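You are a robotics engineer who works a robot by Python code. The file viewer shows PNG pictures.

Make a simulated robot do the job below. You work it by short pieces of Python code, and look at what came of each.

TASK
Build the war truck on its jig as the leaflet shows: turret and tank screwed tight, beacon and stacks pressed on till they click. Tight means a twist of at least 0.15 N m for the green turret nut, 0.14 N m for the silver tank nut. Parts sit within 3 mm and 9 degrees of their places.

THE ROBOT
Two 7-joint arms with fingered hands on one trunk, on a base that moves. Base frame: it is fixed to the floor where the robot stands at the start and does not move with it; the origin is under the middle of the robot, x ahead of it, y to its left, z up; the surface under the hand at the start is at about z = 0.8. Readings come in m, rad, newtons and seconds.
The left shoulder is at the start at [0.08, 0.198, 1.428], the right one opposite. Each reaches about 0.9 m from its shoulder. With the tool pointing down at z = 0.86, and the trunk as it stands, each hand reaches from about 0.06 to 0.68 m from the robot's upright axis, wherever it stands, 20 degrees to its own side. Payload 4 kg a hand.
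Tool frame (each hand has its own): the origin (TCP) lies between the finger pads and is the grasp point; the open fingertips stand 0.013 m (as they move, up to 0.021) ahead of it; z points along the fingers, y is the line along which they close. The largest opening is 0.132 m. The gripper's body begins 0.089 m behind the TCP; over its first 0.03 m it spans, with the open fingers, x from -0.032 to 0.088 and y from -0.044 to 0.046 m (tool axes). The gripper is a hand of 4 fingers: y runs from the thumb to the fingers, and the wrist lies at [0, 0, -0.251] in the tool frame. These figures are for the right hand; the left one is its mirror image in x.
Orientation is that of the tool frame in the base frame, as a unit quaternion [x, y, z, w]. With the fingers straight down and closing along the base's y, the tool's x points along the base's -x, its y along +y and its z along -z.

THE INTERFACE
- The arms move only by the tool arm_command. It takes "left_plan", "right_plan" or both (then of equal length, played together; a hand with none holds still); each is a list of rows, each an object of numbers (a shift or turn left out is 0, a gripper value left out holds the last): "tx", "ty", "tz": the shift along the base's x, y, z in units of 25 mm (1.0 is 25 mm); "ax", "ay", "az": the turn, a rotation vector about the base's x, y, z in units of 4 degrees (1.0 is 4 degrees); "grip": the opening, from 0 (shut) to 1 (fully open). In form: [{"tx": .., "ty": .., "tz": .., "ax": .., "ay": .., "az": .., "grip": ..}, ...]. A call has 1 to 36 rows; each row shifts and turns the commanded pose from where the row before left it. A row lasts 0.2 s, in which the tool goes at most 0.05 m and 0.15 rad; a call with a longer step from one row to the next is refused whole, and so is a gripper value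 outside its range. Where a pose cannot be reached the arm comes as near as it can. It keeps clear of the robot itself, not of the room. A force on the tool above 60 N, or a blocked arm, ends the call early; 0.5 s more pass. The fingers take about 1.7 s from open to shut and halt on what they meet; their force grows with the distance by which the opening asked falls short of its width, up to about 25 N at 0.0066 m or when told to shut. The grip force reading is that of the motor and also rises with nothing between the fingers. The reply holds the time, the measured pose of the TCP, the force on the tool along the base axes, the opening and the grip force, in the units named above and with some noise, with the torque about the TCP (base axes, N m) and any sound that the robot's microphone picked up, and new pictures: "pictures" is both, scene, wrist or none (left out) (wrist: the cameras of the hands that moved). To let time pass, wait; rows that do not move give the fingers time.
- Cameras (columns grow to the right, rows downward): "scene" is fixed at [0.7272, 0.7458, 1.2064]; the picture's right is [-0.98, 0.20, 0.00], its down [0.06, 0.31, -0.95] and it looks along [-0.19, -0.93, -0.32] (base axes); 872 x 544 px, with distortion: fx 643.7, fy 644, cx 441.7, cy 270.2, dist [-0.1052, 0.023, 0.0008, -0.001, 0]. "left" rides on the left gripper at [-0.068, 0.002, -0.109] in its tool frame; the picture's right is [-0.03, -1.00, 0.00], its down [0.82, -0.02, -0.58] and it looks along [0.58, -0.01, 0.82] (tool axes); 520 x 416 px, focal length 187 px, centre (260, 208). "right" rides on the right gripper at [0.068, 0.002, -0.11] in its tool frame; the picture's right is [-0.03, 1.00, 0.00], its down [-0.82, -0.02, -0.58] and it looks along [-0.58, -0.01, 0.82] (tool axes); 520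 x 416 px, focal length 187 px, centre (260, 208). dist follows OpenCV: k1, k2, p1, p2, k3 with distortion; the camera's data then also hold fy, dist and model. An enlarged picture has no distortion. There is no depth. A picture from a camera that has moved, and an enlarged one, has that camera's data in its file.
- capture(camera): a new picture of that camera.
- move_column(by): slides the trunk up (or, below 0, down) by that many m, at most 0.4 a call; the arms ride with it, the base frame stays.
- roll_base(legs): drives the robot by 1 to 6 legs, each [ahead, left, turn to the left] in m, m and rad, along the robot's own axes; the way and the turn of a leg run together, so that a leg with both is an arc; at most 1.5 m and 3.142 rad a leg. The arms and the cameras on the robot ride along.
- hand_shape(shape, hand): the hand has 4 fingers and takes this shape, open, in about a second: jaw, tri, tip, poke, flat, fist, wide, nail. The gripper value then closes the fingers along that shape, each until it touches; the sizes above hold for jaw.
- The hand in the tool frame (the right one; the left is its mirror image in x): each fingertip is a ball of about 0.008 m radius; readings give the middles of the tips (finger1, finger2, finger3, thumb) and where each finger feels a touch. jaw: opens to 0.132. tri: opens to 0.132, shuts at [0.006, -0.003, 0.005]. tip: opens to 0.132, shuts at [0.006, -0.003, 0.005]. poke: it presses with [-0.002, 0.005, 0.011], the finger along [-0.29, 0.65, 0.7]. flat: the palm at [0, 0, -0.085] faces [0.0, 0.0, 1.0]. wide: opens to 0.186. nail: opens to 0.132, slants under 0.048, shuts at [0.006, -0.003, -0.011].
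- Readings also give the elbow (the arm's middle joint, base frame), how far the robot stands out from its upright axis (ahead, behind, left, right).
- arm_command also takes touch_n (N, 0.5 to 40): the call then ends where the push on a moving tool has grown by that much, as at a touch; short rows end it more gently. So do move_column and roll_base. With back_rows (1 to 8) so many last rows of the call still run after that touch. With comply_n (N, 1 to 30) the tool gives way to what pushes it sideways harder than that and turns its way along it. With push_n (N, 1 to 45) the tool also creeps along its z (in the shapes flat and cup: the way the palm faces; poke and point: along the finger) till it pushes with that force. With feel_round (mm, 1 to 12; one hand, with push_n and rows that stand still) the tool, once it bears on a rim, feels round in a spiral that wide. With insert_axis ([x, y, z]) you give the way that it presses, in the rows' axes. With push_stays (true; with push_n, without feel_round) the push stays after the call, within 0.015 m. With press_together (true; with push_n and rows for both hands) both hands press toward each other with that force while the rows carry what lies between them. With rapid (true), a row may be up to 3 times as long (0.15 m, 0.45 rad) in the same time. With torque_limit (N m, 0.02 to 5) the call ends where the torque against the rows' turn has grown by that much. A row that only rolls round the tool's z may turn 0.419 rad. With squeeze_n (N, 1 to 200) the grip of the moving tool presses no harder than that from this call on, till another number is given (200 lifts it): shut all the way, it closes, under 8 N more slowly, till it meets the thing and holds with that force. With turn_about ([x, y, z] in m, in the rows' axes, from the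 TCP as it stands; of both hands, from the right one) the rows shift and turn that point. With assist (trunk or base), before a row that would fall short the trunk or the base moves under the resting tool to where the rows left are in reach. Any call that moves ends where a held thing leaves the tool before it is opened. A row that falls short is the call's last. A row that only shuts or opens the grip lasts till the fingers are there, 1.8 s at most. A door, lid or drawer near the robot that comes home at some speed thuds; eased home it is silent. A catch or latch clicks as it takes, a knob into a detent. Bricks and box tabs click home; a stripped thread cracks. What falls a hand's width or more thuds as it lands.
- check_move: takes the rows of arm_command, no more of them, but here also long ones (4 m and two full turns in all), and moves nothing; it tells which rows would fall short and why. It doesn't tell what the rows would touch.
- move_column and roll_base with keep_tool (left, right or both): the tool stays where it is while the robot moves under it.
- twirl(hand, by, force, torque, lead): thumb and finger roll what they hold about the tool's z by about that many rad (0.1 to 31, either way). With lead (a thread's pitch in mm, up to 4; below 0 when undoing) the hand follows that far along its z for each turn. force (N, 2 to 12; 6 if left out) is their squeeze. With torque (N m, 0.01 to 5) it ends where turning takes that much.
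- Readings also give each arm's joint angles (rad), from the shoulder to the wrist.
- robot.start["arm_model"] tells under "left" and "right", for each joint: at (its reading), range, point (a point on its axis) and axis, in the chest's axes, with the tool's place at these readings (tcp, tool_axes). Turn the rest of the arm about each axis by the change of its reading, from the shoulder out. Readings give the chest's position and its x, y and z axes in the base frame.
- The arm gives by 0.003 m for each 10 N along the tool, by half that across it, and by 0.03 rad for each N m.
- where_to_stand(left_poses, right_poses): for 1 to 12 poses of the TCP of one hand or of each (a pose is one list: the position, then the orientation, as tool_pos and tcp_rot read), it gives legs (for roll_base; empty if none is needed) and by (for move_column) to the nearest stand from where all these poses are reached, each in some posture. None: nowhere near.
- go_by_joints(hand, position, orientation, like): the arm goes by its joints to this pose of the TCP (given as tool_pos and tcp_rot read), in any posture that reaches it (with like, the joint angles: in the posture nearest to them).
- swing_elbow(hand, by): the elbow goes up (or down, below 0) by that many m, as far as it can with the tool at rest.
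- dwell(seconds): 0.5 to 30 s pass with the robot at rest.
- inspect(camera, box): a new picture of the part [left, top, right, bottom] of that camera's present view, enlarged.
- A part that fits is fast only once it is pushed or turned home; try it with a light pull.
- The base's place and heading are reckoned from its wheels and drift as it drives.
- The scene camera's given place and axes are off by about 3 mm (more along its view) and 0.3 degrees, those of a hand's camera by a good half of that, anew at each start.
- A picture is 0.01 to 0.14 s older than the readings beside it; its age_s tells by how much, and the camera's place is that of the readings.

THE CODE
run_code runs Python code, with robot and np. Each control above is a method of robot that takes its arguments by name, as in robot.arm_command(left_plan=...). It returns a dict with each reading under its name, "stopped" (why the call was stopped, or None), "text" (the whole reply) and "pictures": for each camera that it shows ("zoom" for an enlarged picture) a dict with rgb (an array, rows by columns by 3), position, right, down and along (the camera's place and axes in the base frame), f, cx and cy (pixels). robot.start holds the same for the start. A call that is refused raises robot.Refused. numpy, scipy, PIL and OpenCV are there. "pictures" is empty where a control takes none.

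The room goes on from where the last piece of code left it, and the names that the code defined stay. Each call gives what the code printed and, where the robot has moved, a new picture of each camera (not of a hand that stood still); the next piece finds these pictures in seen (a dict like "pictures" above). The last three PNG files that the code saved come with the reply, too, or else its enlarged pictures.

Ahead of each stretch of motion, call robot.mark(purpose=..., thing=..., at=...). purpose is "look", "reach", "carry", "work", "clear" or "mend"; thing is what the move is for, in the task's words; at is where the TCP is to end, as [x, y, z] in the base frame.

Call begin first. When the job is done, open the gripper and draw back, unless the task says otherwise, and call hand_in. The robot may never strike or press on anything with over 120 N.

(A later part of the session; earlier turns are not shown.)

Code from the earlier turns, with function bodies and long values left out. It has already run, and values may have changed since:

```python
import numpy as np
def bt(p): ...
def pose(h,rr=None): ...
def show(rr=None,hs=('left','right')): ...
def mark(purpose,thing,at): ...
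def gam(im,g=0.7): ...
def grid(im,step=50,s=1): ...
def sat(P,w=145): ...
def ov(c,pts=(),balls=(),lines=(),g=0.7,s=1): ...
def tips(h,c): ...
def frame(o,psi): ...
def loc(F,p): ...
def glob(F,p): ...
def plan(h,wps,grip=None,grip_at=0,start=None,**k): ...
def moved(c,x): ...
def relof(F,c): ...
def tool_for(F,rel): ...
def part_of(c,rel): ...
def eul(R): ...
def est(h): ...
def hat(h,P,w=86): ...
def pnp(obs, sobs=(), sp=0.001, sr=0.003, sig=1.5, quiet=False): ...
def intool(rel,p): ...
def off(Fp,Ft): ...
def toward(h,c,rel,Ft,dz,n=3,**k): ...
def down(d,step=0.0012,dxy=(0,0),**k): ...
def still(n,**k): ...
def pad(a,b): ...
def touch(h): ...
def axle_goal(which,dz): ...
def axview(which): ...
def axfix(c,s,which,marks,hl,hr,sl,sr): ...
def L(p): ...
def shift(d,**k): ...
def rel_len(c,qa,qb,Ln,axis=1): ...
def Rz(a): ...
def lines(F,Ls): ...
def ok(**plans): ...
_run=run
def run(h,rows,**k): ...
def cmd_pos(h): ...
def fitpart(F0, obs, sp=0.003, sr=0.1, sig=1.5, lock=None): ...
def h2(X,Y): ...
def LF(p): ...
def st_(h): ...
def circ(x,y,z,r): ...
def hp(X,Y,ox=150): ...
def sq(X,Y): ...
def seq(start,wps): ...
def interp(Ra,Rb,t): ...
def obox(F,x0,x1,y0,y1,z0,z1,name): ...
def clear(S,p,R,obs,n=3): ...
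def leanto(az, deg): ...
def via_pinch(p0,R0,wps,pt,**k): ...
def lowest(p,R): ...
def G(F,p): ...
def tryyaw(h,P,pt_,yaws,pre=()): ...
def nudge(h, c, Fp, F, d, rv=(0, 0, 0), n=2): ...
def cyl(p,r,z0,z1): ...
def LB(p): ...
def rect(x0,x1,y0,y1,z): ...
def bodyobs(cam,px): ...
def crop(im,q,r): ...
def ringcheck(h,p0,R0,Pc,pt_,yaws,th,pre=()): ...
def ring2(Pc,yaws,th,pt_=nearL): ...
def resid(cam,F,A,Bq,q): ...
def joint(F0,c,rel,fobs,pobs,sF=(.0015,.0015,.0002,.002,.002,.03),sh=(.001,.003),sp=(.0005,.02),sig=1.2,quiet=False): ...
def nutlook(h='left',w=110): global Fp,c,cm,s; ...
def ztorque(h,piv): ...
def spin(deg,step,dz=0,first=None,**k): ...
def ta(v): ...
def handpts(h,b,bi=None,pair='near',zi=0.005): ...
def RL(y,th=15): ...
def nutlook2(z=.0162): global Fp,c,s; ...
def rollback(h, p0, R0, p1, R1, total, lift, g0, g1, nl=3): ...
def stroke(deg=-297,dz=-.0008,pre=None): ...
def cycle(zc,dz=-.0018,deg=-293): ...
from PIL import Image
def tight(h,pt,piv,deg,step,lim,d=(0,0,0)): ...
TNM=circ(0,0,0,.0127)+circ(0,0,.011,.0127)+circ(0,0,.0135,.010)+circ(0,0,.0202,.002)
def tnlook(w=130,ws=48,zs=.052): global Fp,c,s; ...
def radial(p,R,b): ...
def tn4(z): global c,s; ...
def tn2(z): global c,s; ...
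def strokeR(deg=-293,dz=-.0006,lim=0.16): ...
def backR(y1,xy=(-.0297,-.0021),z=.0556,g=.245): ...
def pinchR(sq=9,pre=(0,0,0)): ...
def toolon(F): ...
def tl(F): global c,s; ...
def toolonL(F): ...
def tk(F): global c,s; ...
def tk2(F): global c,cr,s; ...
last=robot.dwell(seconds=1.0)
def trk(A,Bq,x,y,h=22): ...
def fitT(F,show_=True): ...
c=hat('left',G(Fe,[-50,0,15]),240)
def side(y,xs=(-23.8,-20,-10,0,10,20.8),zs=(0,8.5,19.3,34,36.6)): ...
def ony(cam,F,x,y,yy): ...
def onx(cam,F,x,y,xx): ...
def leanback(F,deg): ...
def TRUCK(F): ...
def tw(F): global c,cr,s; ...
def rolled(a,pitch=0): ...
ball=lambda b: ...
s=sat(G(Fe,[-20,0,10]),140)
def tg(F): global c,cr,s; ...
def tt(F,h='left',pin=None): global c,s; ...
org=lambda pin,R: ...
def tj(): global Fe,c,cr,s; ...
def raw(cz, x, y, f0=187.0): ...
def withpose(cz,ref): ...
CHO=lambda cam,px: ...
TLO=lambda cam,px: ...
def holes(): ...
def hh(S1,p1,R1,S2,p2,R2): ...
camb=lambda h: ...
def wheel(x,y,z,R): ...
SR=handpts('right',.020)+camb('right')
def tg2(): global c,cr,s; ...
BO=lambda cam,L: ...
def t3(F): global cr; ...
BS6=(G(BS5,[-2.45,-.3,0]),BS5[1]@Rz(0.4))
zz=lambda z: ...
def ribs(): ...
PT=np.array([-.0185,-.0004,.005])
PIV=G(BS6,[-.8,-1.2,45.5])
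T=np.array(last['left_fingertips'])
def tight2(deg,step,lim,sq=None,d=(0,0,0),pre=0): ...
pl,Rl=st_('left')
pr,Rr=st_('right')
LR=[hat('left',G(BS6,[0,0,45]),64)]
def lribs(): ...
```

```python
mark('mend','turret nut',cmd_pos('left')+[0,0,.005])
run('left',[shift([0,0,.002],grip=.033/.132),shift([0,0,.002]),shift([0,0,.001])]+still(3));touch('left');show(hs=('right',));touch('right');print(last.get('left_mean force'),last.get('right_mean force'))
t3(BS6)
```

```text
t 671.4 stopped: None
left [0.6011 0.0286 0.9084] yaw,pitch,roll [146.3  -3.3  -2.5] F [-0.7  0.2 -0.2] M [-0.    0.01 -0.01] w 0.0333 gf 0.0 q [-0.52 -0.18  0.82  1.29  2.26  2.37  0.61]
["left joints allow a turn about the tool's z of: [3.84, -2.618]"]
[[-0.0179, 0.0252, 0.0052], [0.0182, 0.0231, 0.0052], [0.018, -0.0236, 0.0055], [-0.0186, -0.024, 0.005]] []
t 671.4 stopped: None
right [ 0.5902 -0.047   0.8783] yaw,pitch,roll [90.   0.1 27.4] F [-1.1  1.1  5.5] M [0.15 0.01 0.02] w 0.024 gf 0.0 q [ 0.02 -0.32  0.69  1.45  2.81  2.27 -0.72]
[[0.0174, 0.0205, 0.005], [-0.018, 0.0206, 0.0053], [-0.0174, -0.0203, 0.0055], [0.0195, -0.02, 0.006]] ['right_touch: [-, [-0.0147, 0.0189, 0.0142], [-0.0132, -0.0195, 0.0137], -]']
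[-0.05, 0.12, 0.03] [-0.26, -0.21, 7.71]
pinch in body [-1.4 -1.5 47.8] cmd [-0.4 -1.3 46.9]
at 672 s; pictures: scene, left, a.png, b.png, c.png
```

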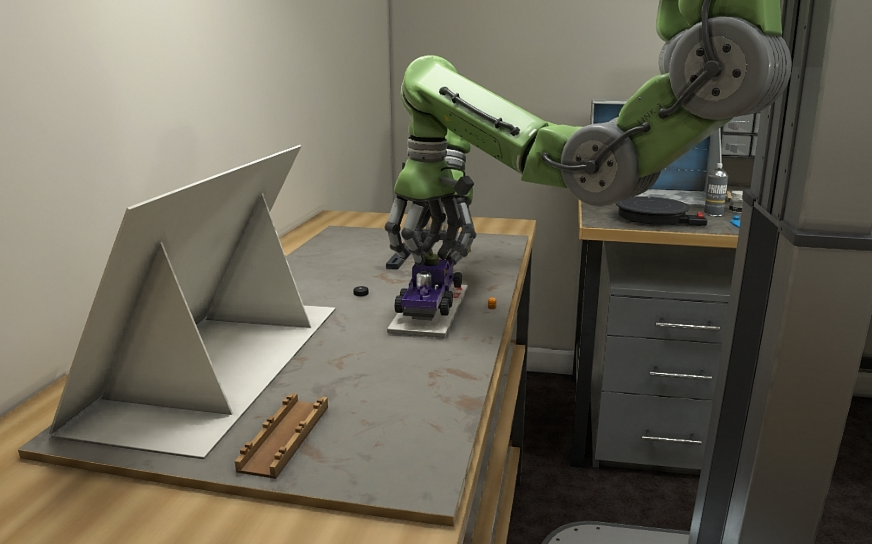

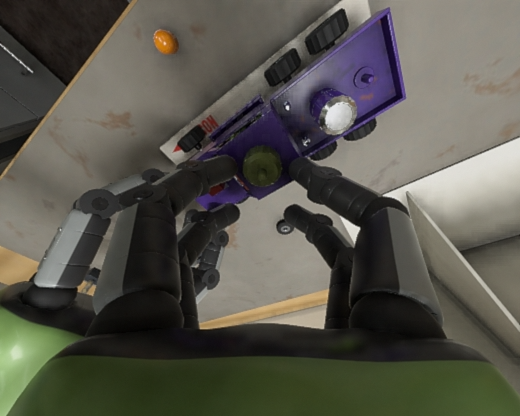

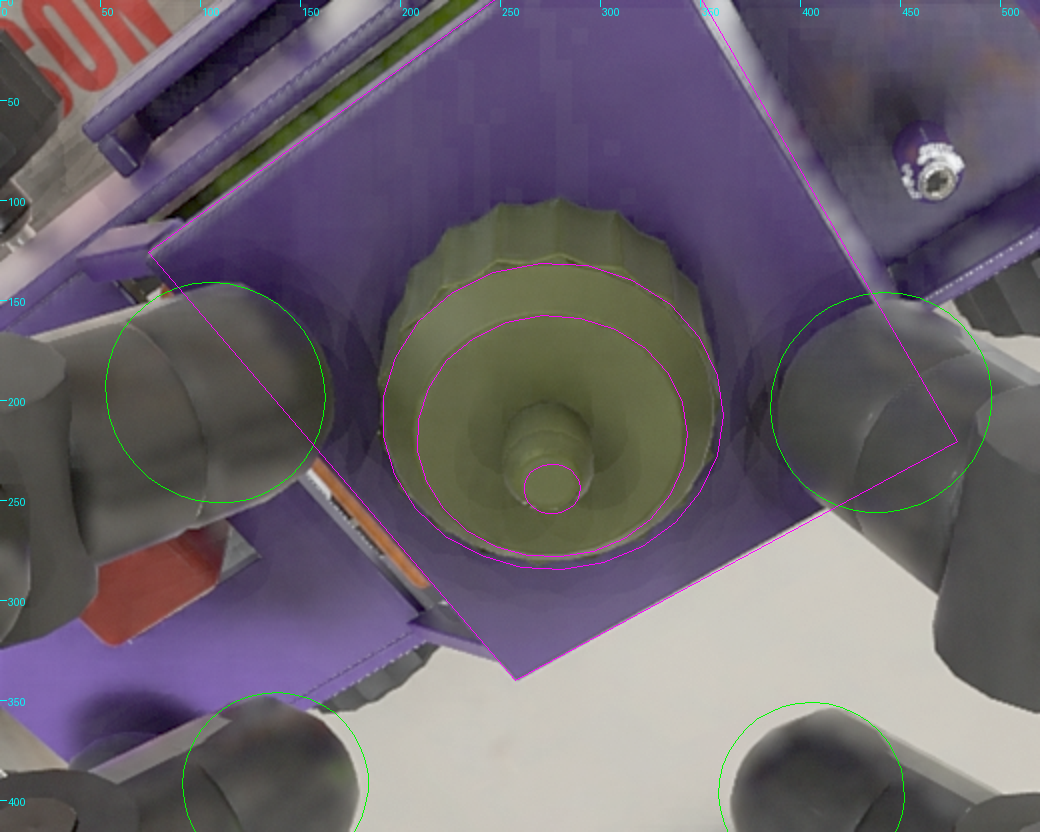

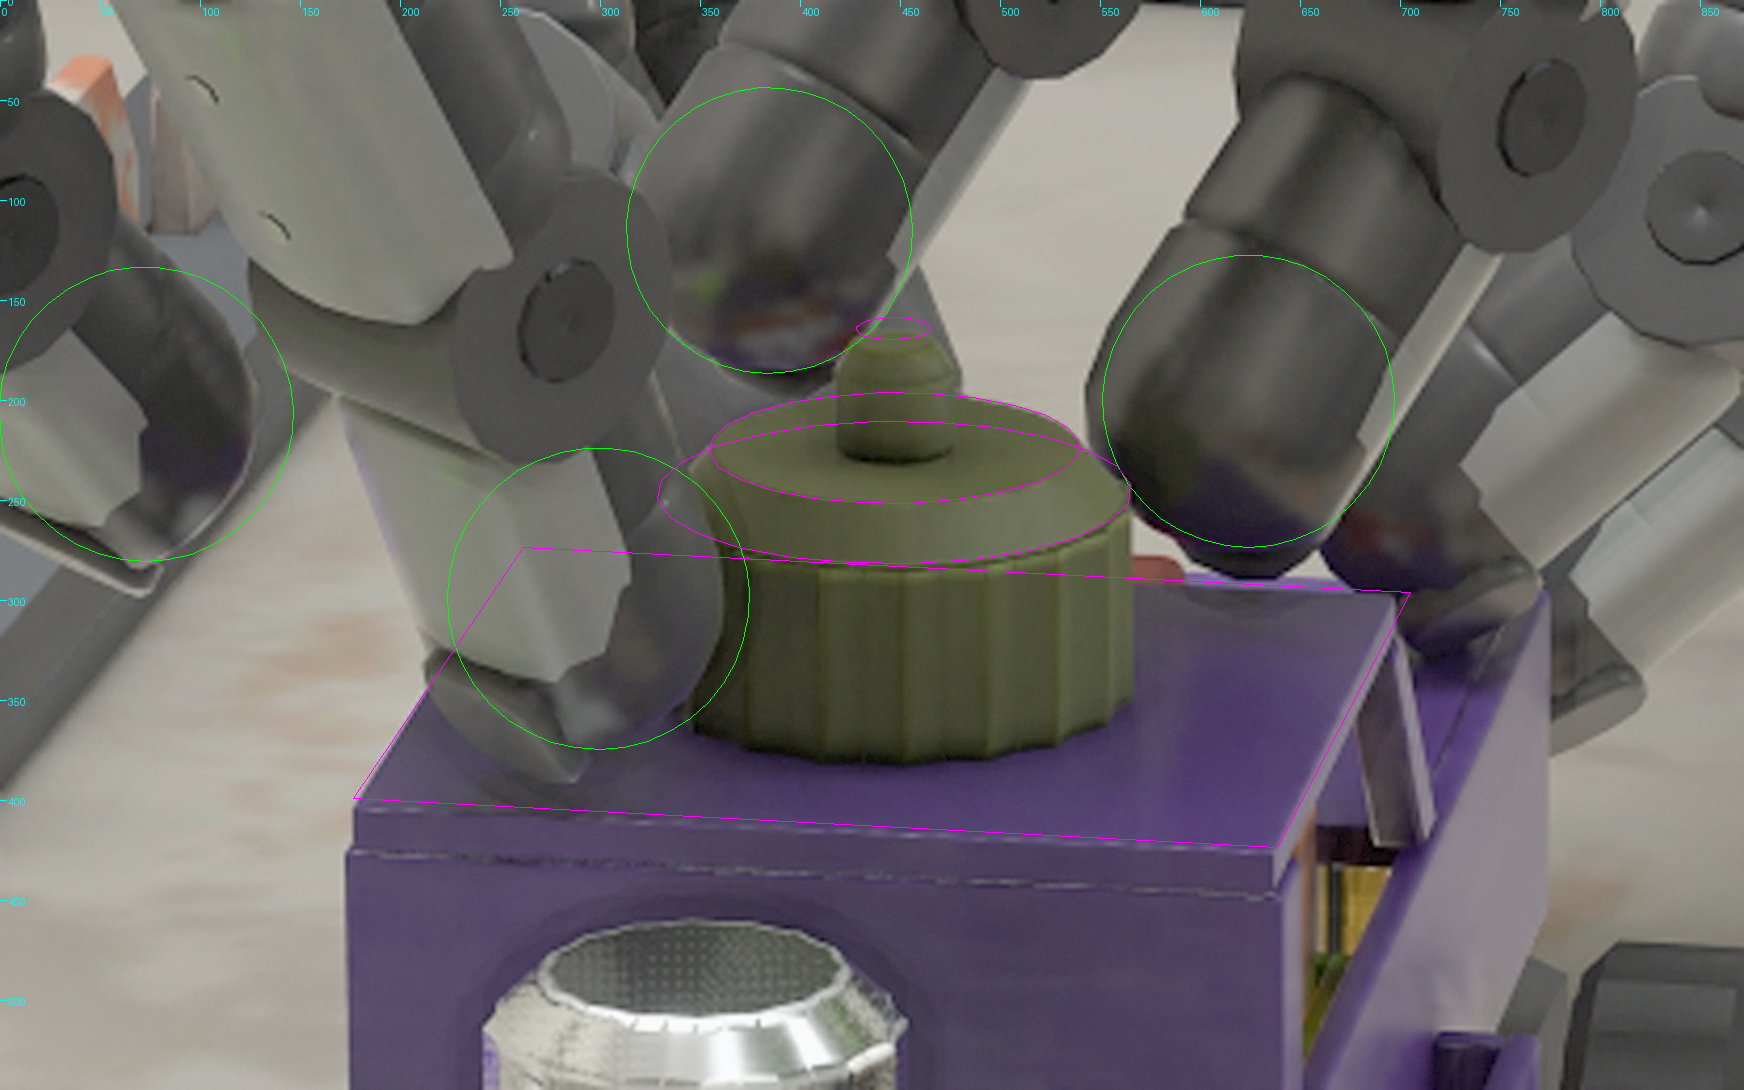

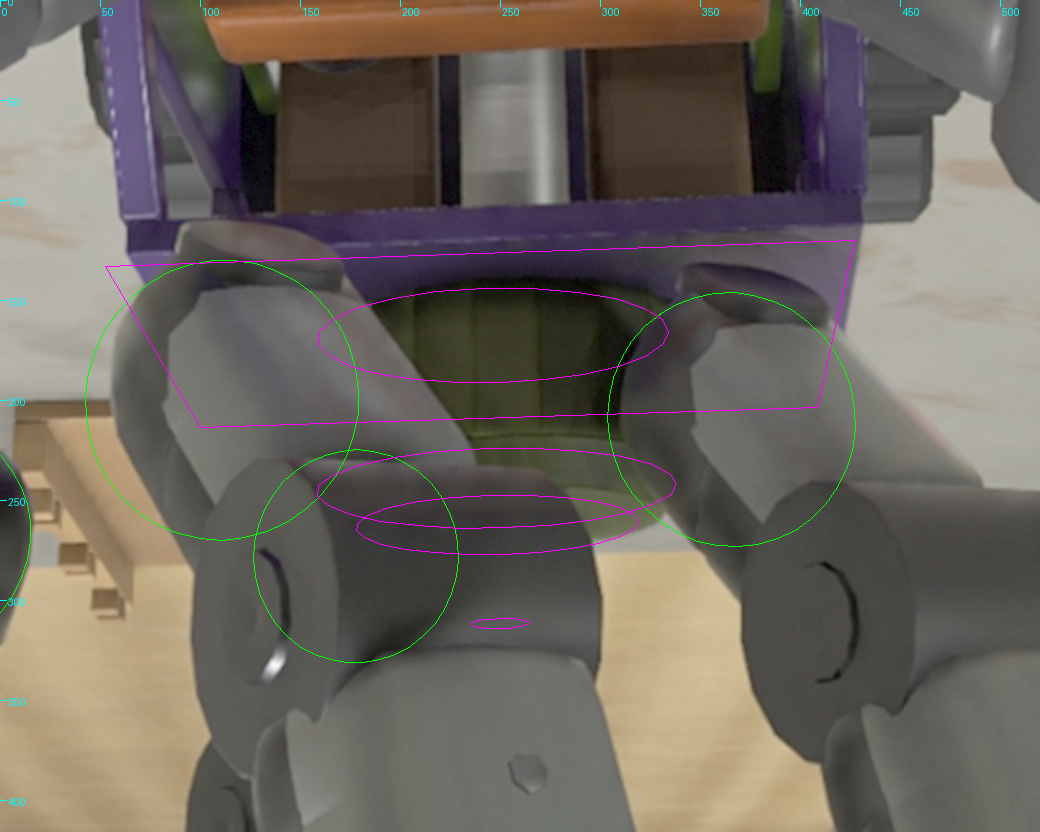

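```python
mark('work','turret nut',cmd_pos('left'))
R=est('left')[1];d=R@np.array([.0007,0,0]);d[2]=-.0010
run('left',[shift(d)]+still(1,grip=0.0)+still(4),squeeze_n=9);touch('left');print(last.get('left_mean force'),last.get('right_mean force'))
PIV=G(BS6,[-.5,-.6,45.5]);print('torque',ztorque('left',PIV),[np.array(t)*1000 for t in TNM][:0])
tt(BS6);LR=[hat('left',G(BS6,[0,0,45]),70)]
print([(np.array(t)[:,2].mean()*1000,np.abs(np.array(t)[:,0]).max()*1000) for t in TNM])
```

```text
t 673.7 stopped: None
left [0.6011 0.0265 0.9133] yaw,pitch,roll [146.2  -3.3  -2.5] F [-0.2 -3.6  2.9] M [-0.01  0.08  0.06] w 0.0111 gf 8.5 q [-0.52 -0.18  0.83  1.29  2.26  2.38  0.61]
["left joints allow a turn about the tool's z of: [3.84, -2.618]"]
[[-0.0182, 0.0135, 0.0039], [0.018, 0.0047, 0.0055], [0.0176, -0.0048, 0.0056], [-0.0192, -0.0146, 0.0039]] ['left_touch: [[-0.0193, 0.0129, 0.0119], -, -, [-0.0193, -0.0129, 0.0083]]']
[-0.41, 0.33, 1.75] [0.09, -0.01, 6.58]
torque 0.00958819724843013 []
pinch in body [ 0.5 -0.6 51.7] cmd [ 0.6 -0.8 46.2]
[(np.float64(0.0), np.float64(12.7)), (np.float64(11.000000000000002), np.float64(12.7)), (np.float64(13.500000000000002), np.float64(10.0)), (np.float64(20.2), np.float64(2.0))]
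at 674 s; pictures: scene, left, a.png, b.png
```

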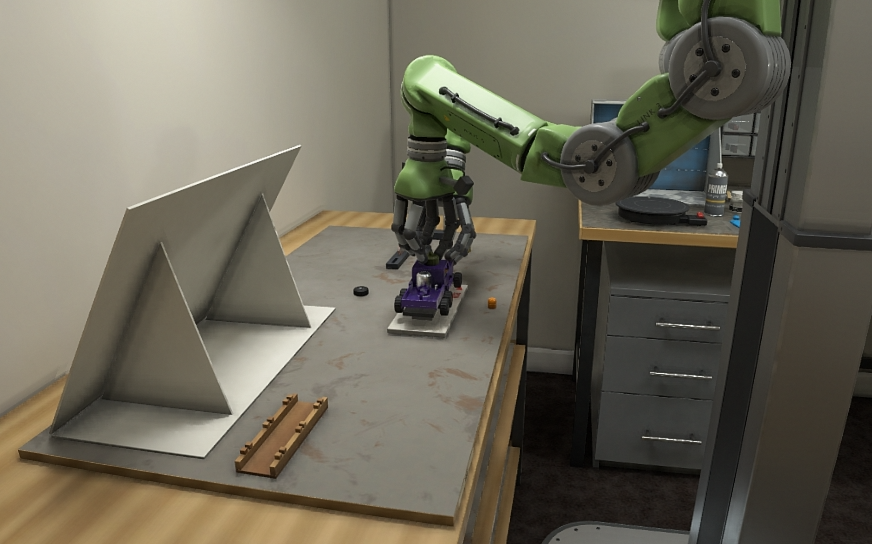

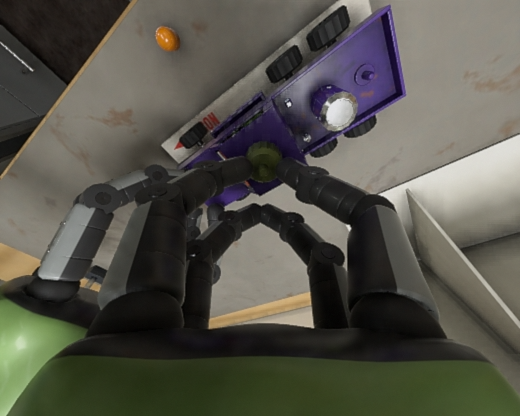

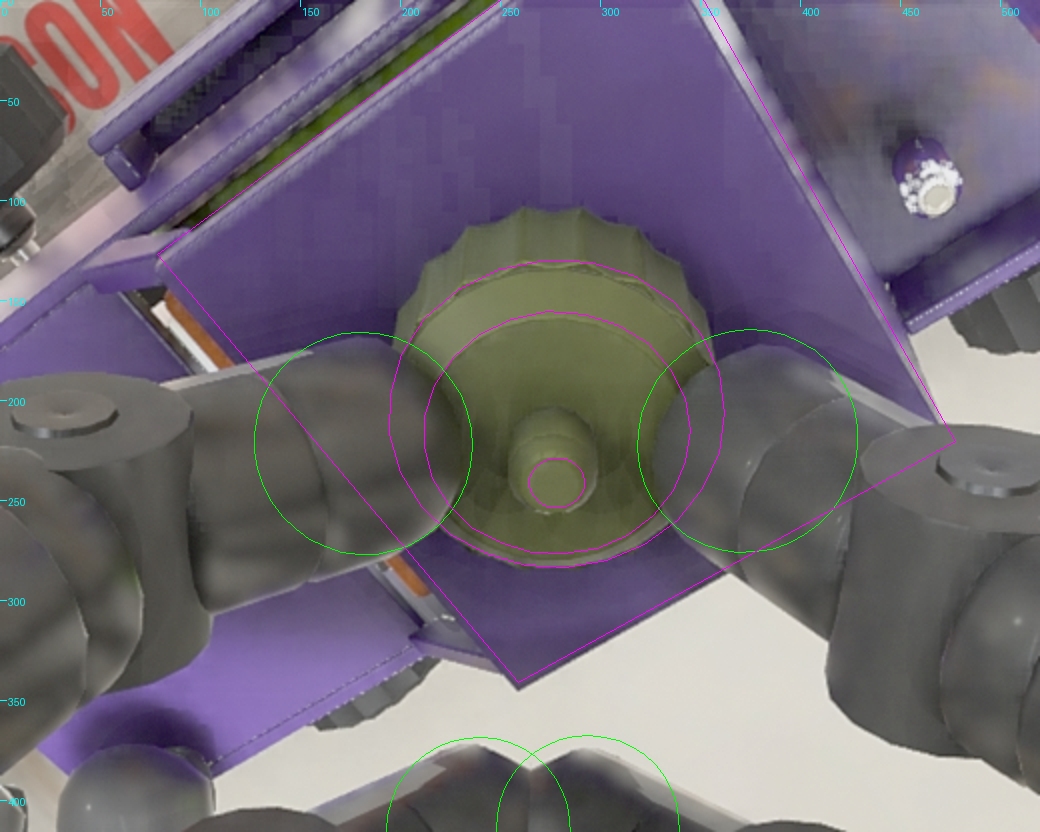

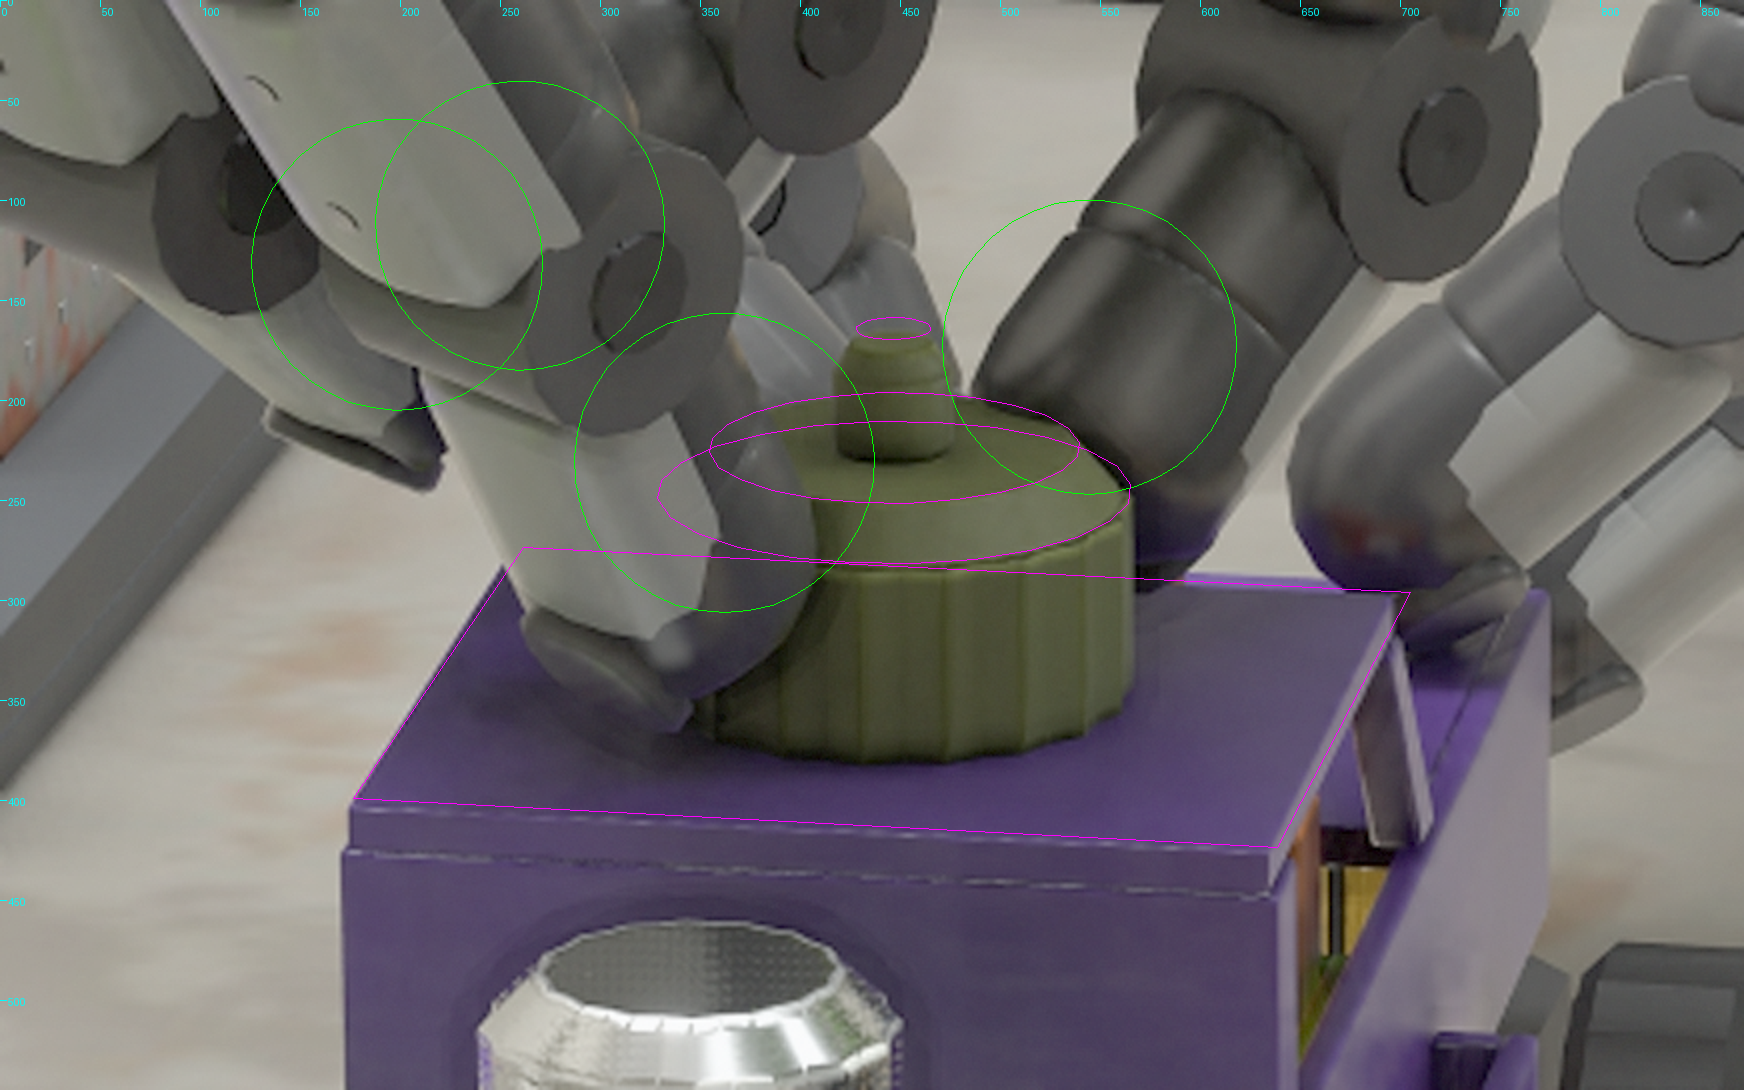

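```python
print(last['text'])
print(c.get('age_s'),s.get('age_s'))
last=robot.dwell(seconds=0.5);show();touch('left');print(last['chest position'],last.get('left_mean force'))
t3(BS6)
```

```text
time: 673.7
left_tool_pos: [0.5646, -0.2079, 0.9133]
left_tcp_rot: [0.88, -0.473, 0.031, 0.019]
left_wrist_force: [-1.6, -3.2, 2.9]
left_mean force: [-0.41, 0.33, 1.75]
left_moment: [0.02, 0.08, 0.06]
left_gripper_width: 0.0111
left_grip_force: 8.5
left_shape: tip
left_fingertips: [[-0.0182, 0.0135, 0.0039], [0.018, 0.0047, 0.0055], [0.0176, -0.0048, 0.0056], [-0.0192, -0.0146, 0.0039]]
left_touch: [[-0.0193, 0.0129, 0.0119], -, -, [-0.0193, -0.0129, 0.0083]]
left_joint angles: [-0.525, -0.176, 0.827, 1.29, 2.255, 2.379, 0.611]
left_elbow: [0.3766, 0.0444, 1.0872]
right_tool_pos: [0.5257, -0.2712, 0.8785]
right_tcp_rot: [-0.538, 0.809, 0.132, 0.197]
right_wrist_force: [0.6, 1.0, 3.6]
right_mean force: [0.09, -0.01, 6.58]
right_moment: [-0.04, 0.02, -0.01]
right_gripper_width: 0.024
right_grip_force: 0.1
right_shape: jaw
right_fingertips: [[0.0174, 0.0205, 0.005], [-0.0173, 0.0193, 0.0052], [-0.0174, -0.0203, 0.0055], [0.0195, -0.02, 0.006]]
right_touch: [-, [-0.0145, 0.0193, 0.0143], [-0.0134, -0.0185, 0.0133], -]
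right_joint angles: [0.021, -0.318, 0.691, 1.454, 2.813, 2.271, -0.716]
right_elbow: [0.2011, -0.259, 1.0635]
left joints allow a turn about the tool's z of: [3.84, -2.618]
trunk travel left (down, up): [-0.769, 0.071]
robot x, y, heading: [0.1644, -0.024, -0.395]
stands out: [0.488, 0.275, 0.29, 0.275]
chest position: [0.1648, -0.0277, 1.3621]
chest axes: [[0.924, -0.3824, -0.0001], [0.3824, 0.924, 0.0003], [0.0, -0.0003, 1.0]]
0.024 0.073
t 674.2 stopped: None
left [0.6034 0.0278 0.9086] yaw,pitch,roll [146.2  -3.4  -1.7] F [ 1.9 -1.1  4.7] M [ 1.01 -0.48 -0.03] w 0.0089 gf 9.2 q [-0.53 -0.17  0.83  1.28  2.24  2.38  0.61]
right [ 0.5907 -0.0489  0.8785] yaw,pitch,roll [90.  -0.1 27.5] F [-0.2 -1.7 13. ] M [0.5  0.02 0.03] w 0.0245 gf 0.1 q [ 0.02 -0.32  0.69  1.45  2.81  2.27 -0.72]
[[-0.0179, 0.007, 0.0002], [0.0188, 0.0057, 0.0062], [0.0178, -0.0024, 0.0055], [-0.0176, -0.007, 0.0006]] ['left_touch: [[-0.0188, 0.005, 0.0025], -, -, [-0.0182, -0.0076, 0.006]]']
[0.165, -0.0272, 1.3622] [0.22, -0.58, 9.29]
pinch in body [ 0.3  0.7 48.8] cmd [ 1.1 -1.7 46.1]
at 677 s; pictures: scene, left, a.png, b.png, c.png
```

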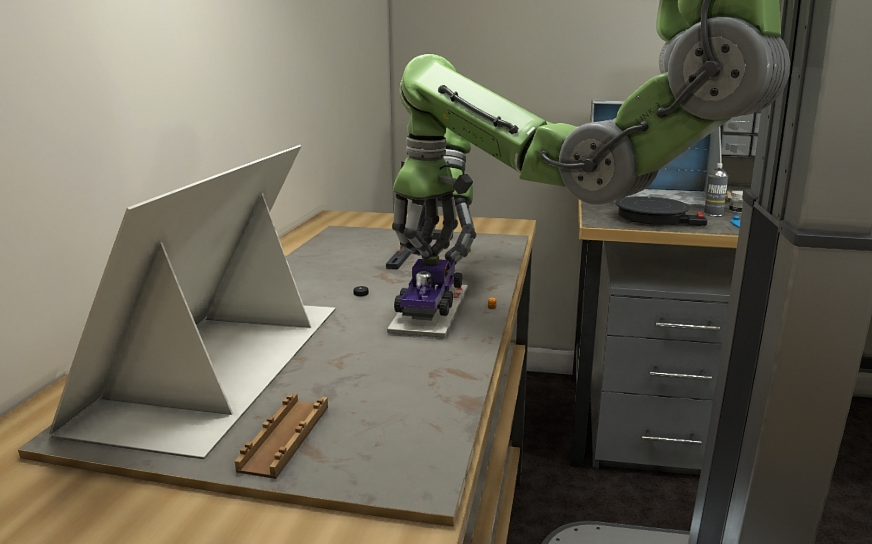

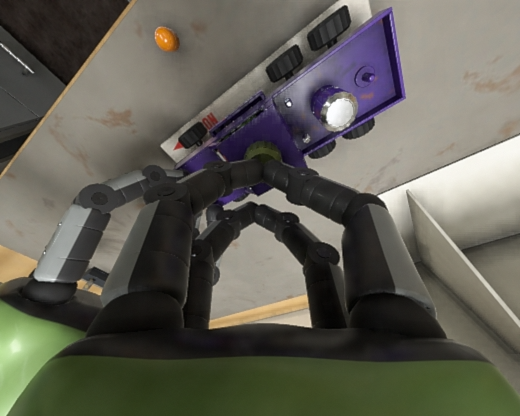

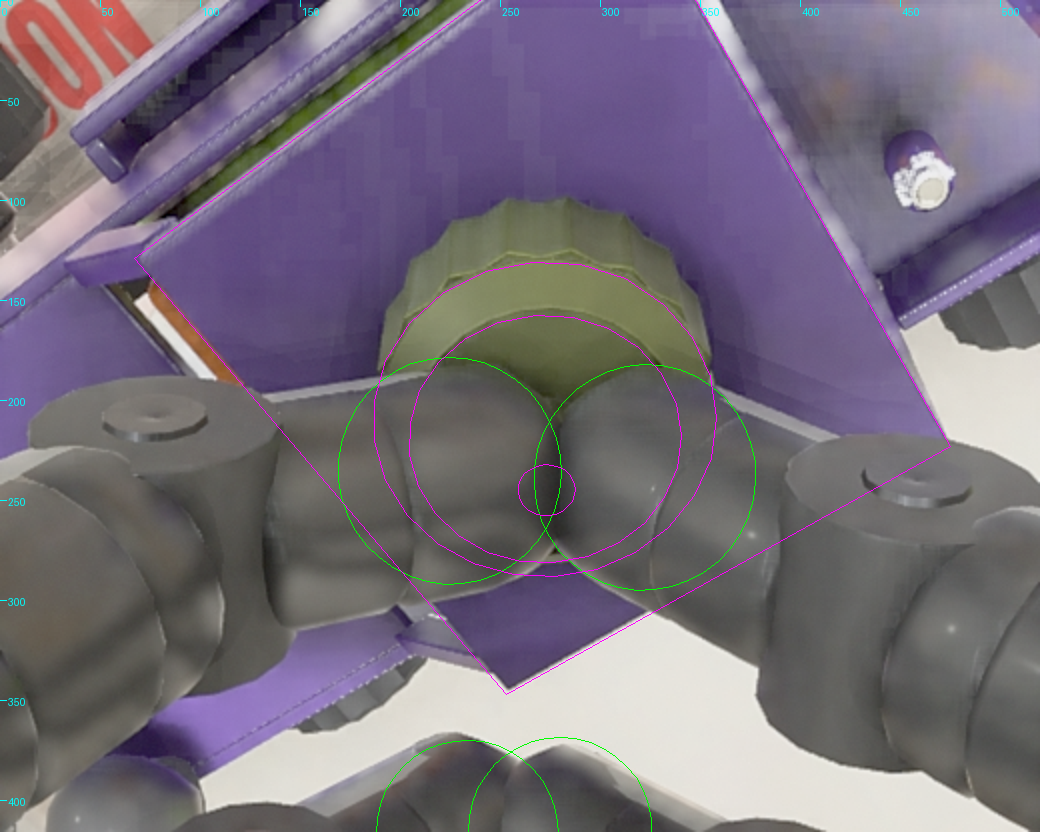

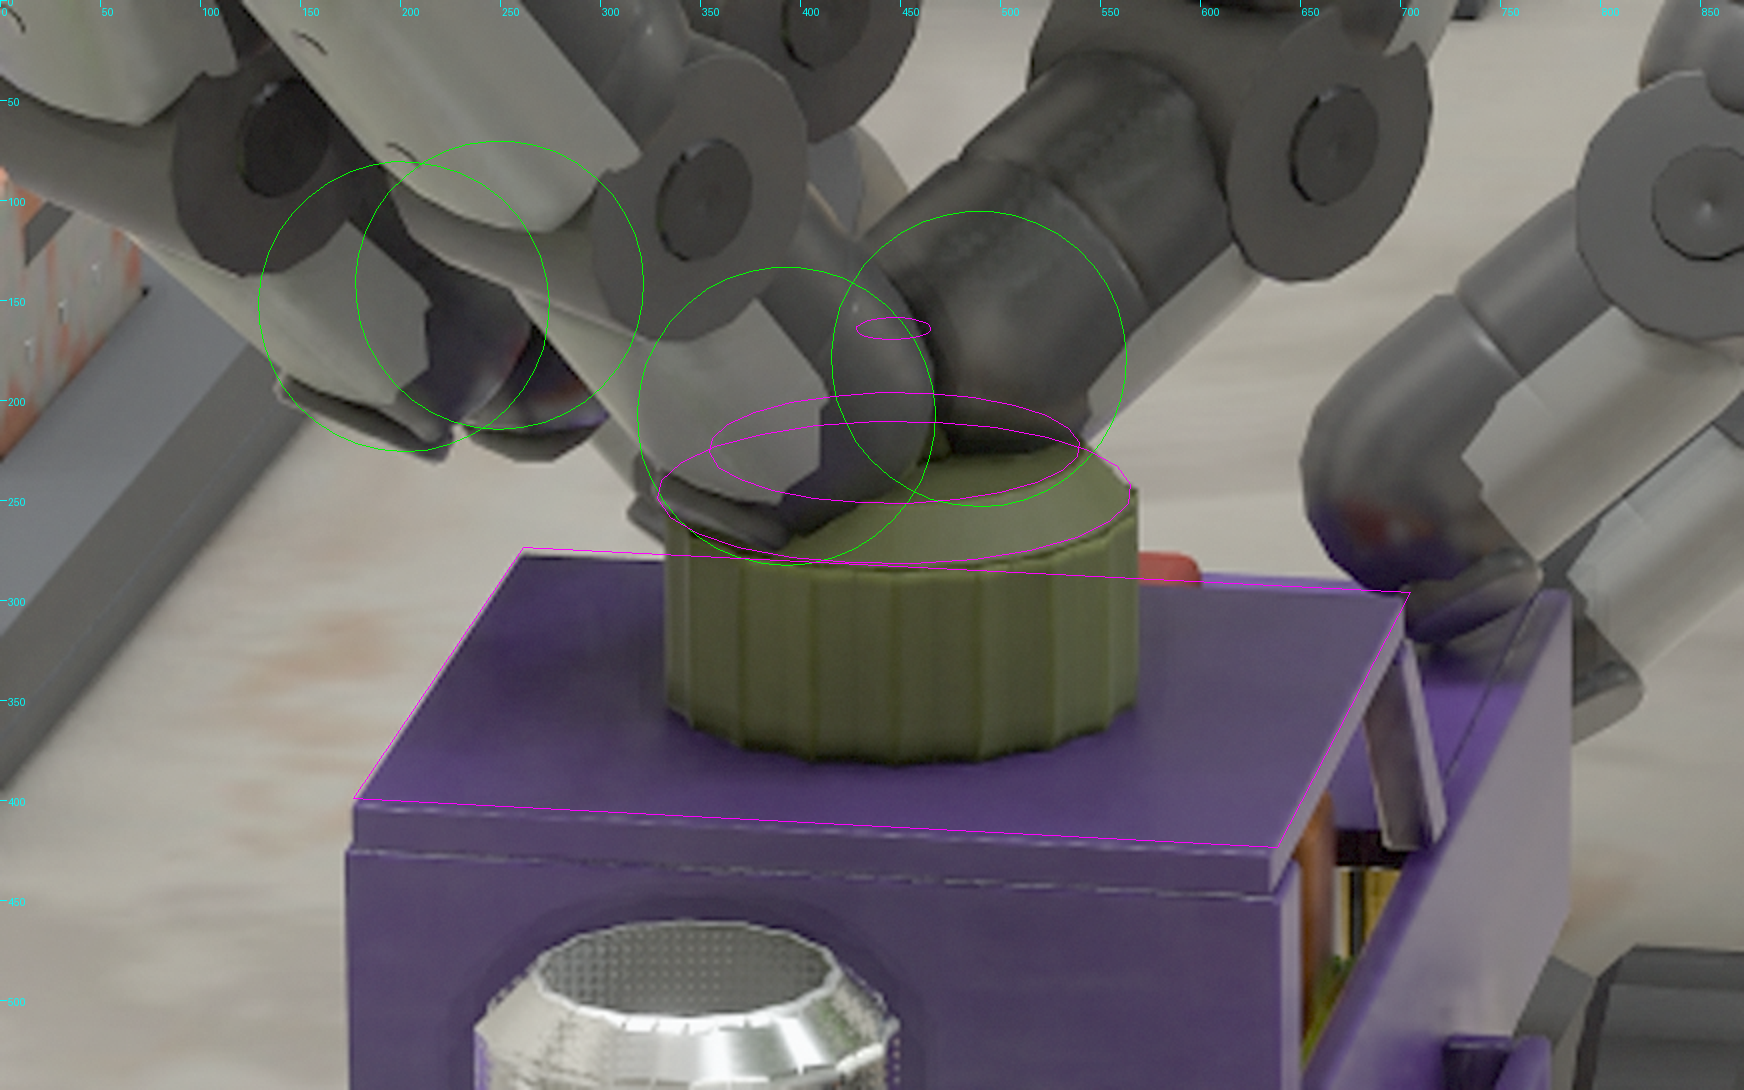

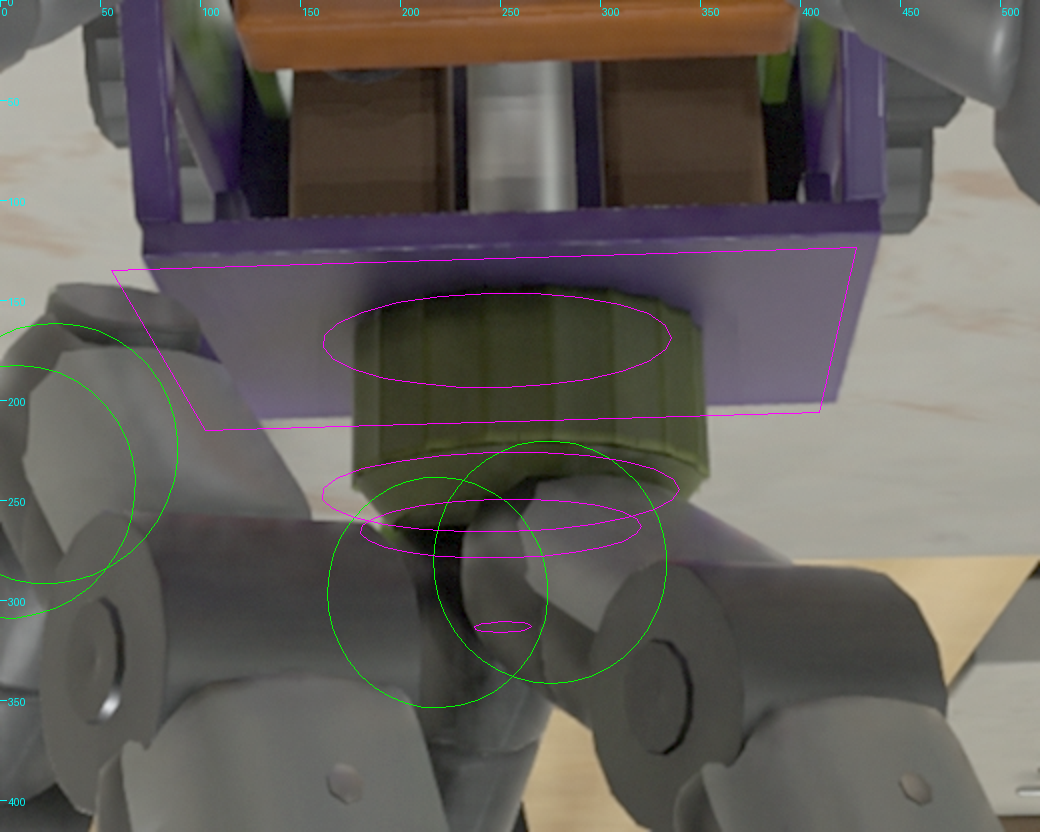

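```python
mark('mend','turret nut',G(BS6,[0,0,44]))
run('left',[shift([0,0,.005],grip=.05),shift([0,0,.005]),shift([0,0,.003]),shift([0,0,.001],grip=.031/.132),shift([0,0,.0002])],squeeze_n=3);touch('left');show(hs=('right',))
t3(BS6)
```

```text
t 678.7 stopped: None
left [0.6017 0.0293 0.9213] yaw,pitch,roll [146.3  -3.3  -2.4] F [-0.5  0.4  0.7] M [ 0.01  0.02 -0.04] w 0.03 gf 0.2 q [-0.52 -0.19  0.87  1.29  2.22  2.42  0.58]
["left joints allow a turn about the tool's z of: [3.84, -2.618]"]
[[-0.0174, 0.0241, 0.0049], [0.018, 0.0227, 0.0054], [0.0179, -0.0231, 0.0054], [-0.0177, -0.0226, 0.0045]] []
t 678.7 stopped: None
right [ 0.5903 -0.0488  0.8782] yaw,pitch,roll [90.   0.1 27.4] F [-0.1  1.9  4.6] M [-0.16  0.02 -0.01] w 0.0244 gf 0.0 q [ 0.02 -0.32  0.69  1.46  2.81  2.27 -0.71]
pinch in body [-1.9 -1.1 60.9] cmd [-0.  -0.9 60. ]
at 679 s; pictures: scene, left, a.png, b.png, c.png
```

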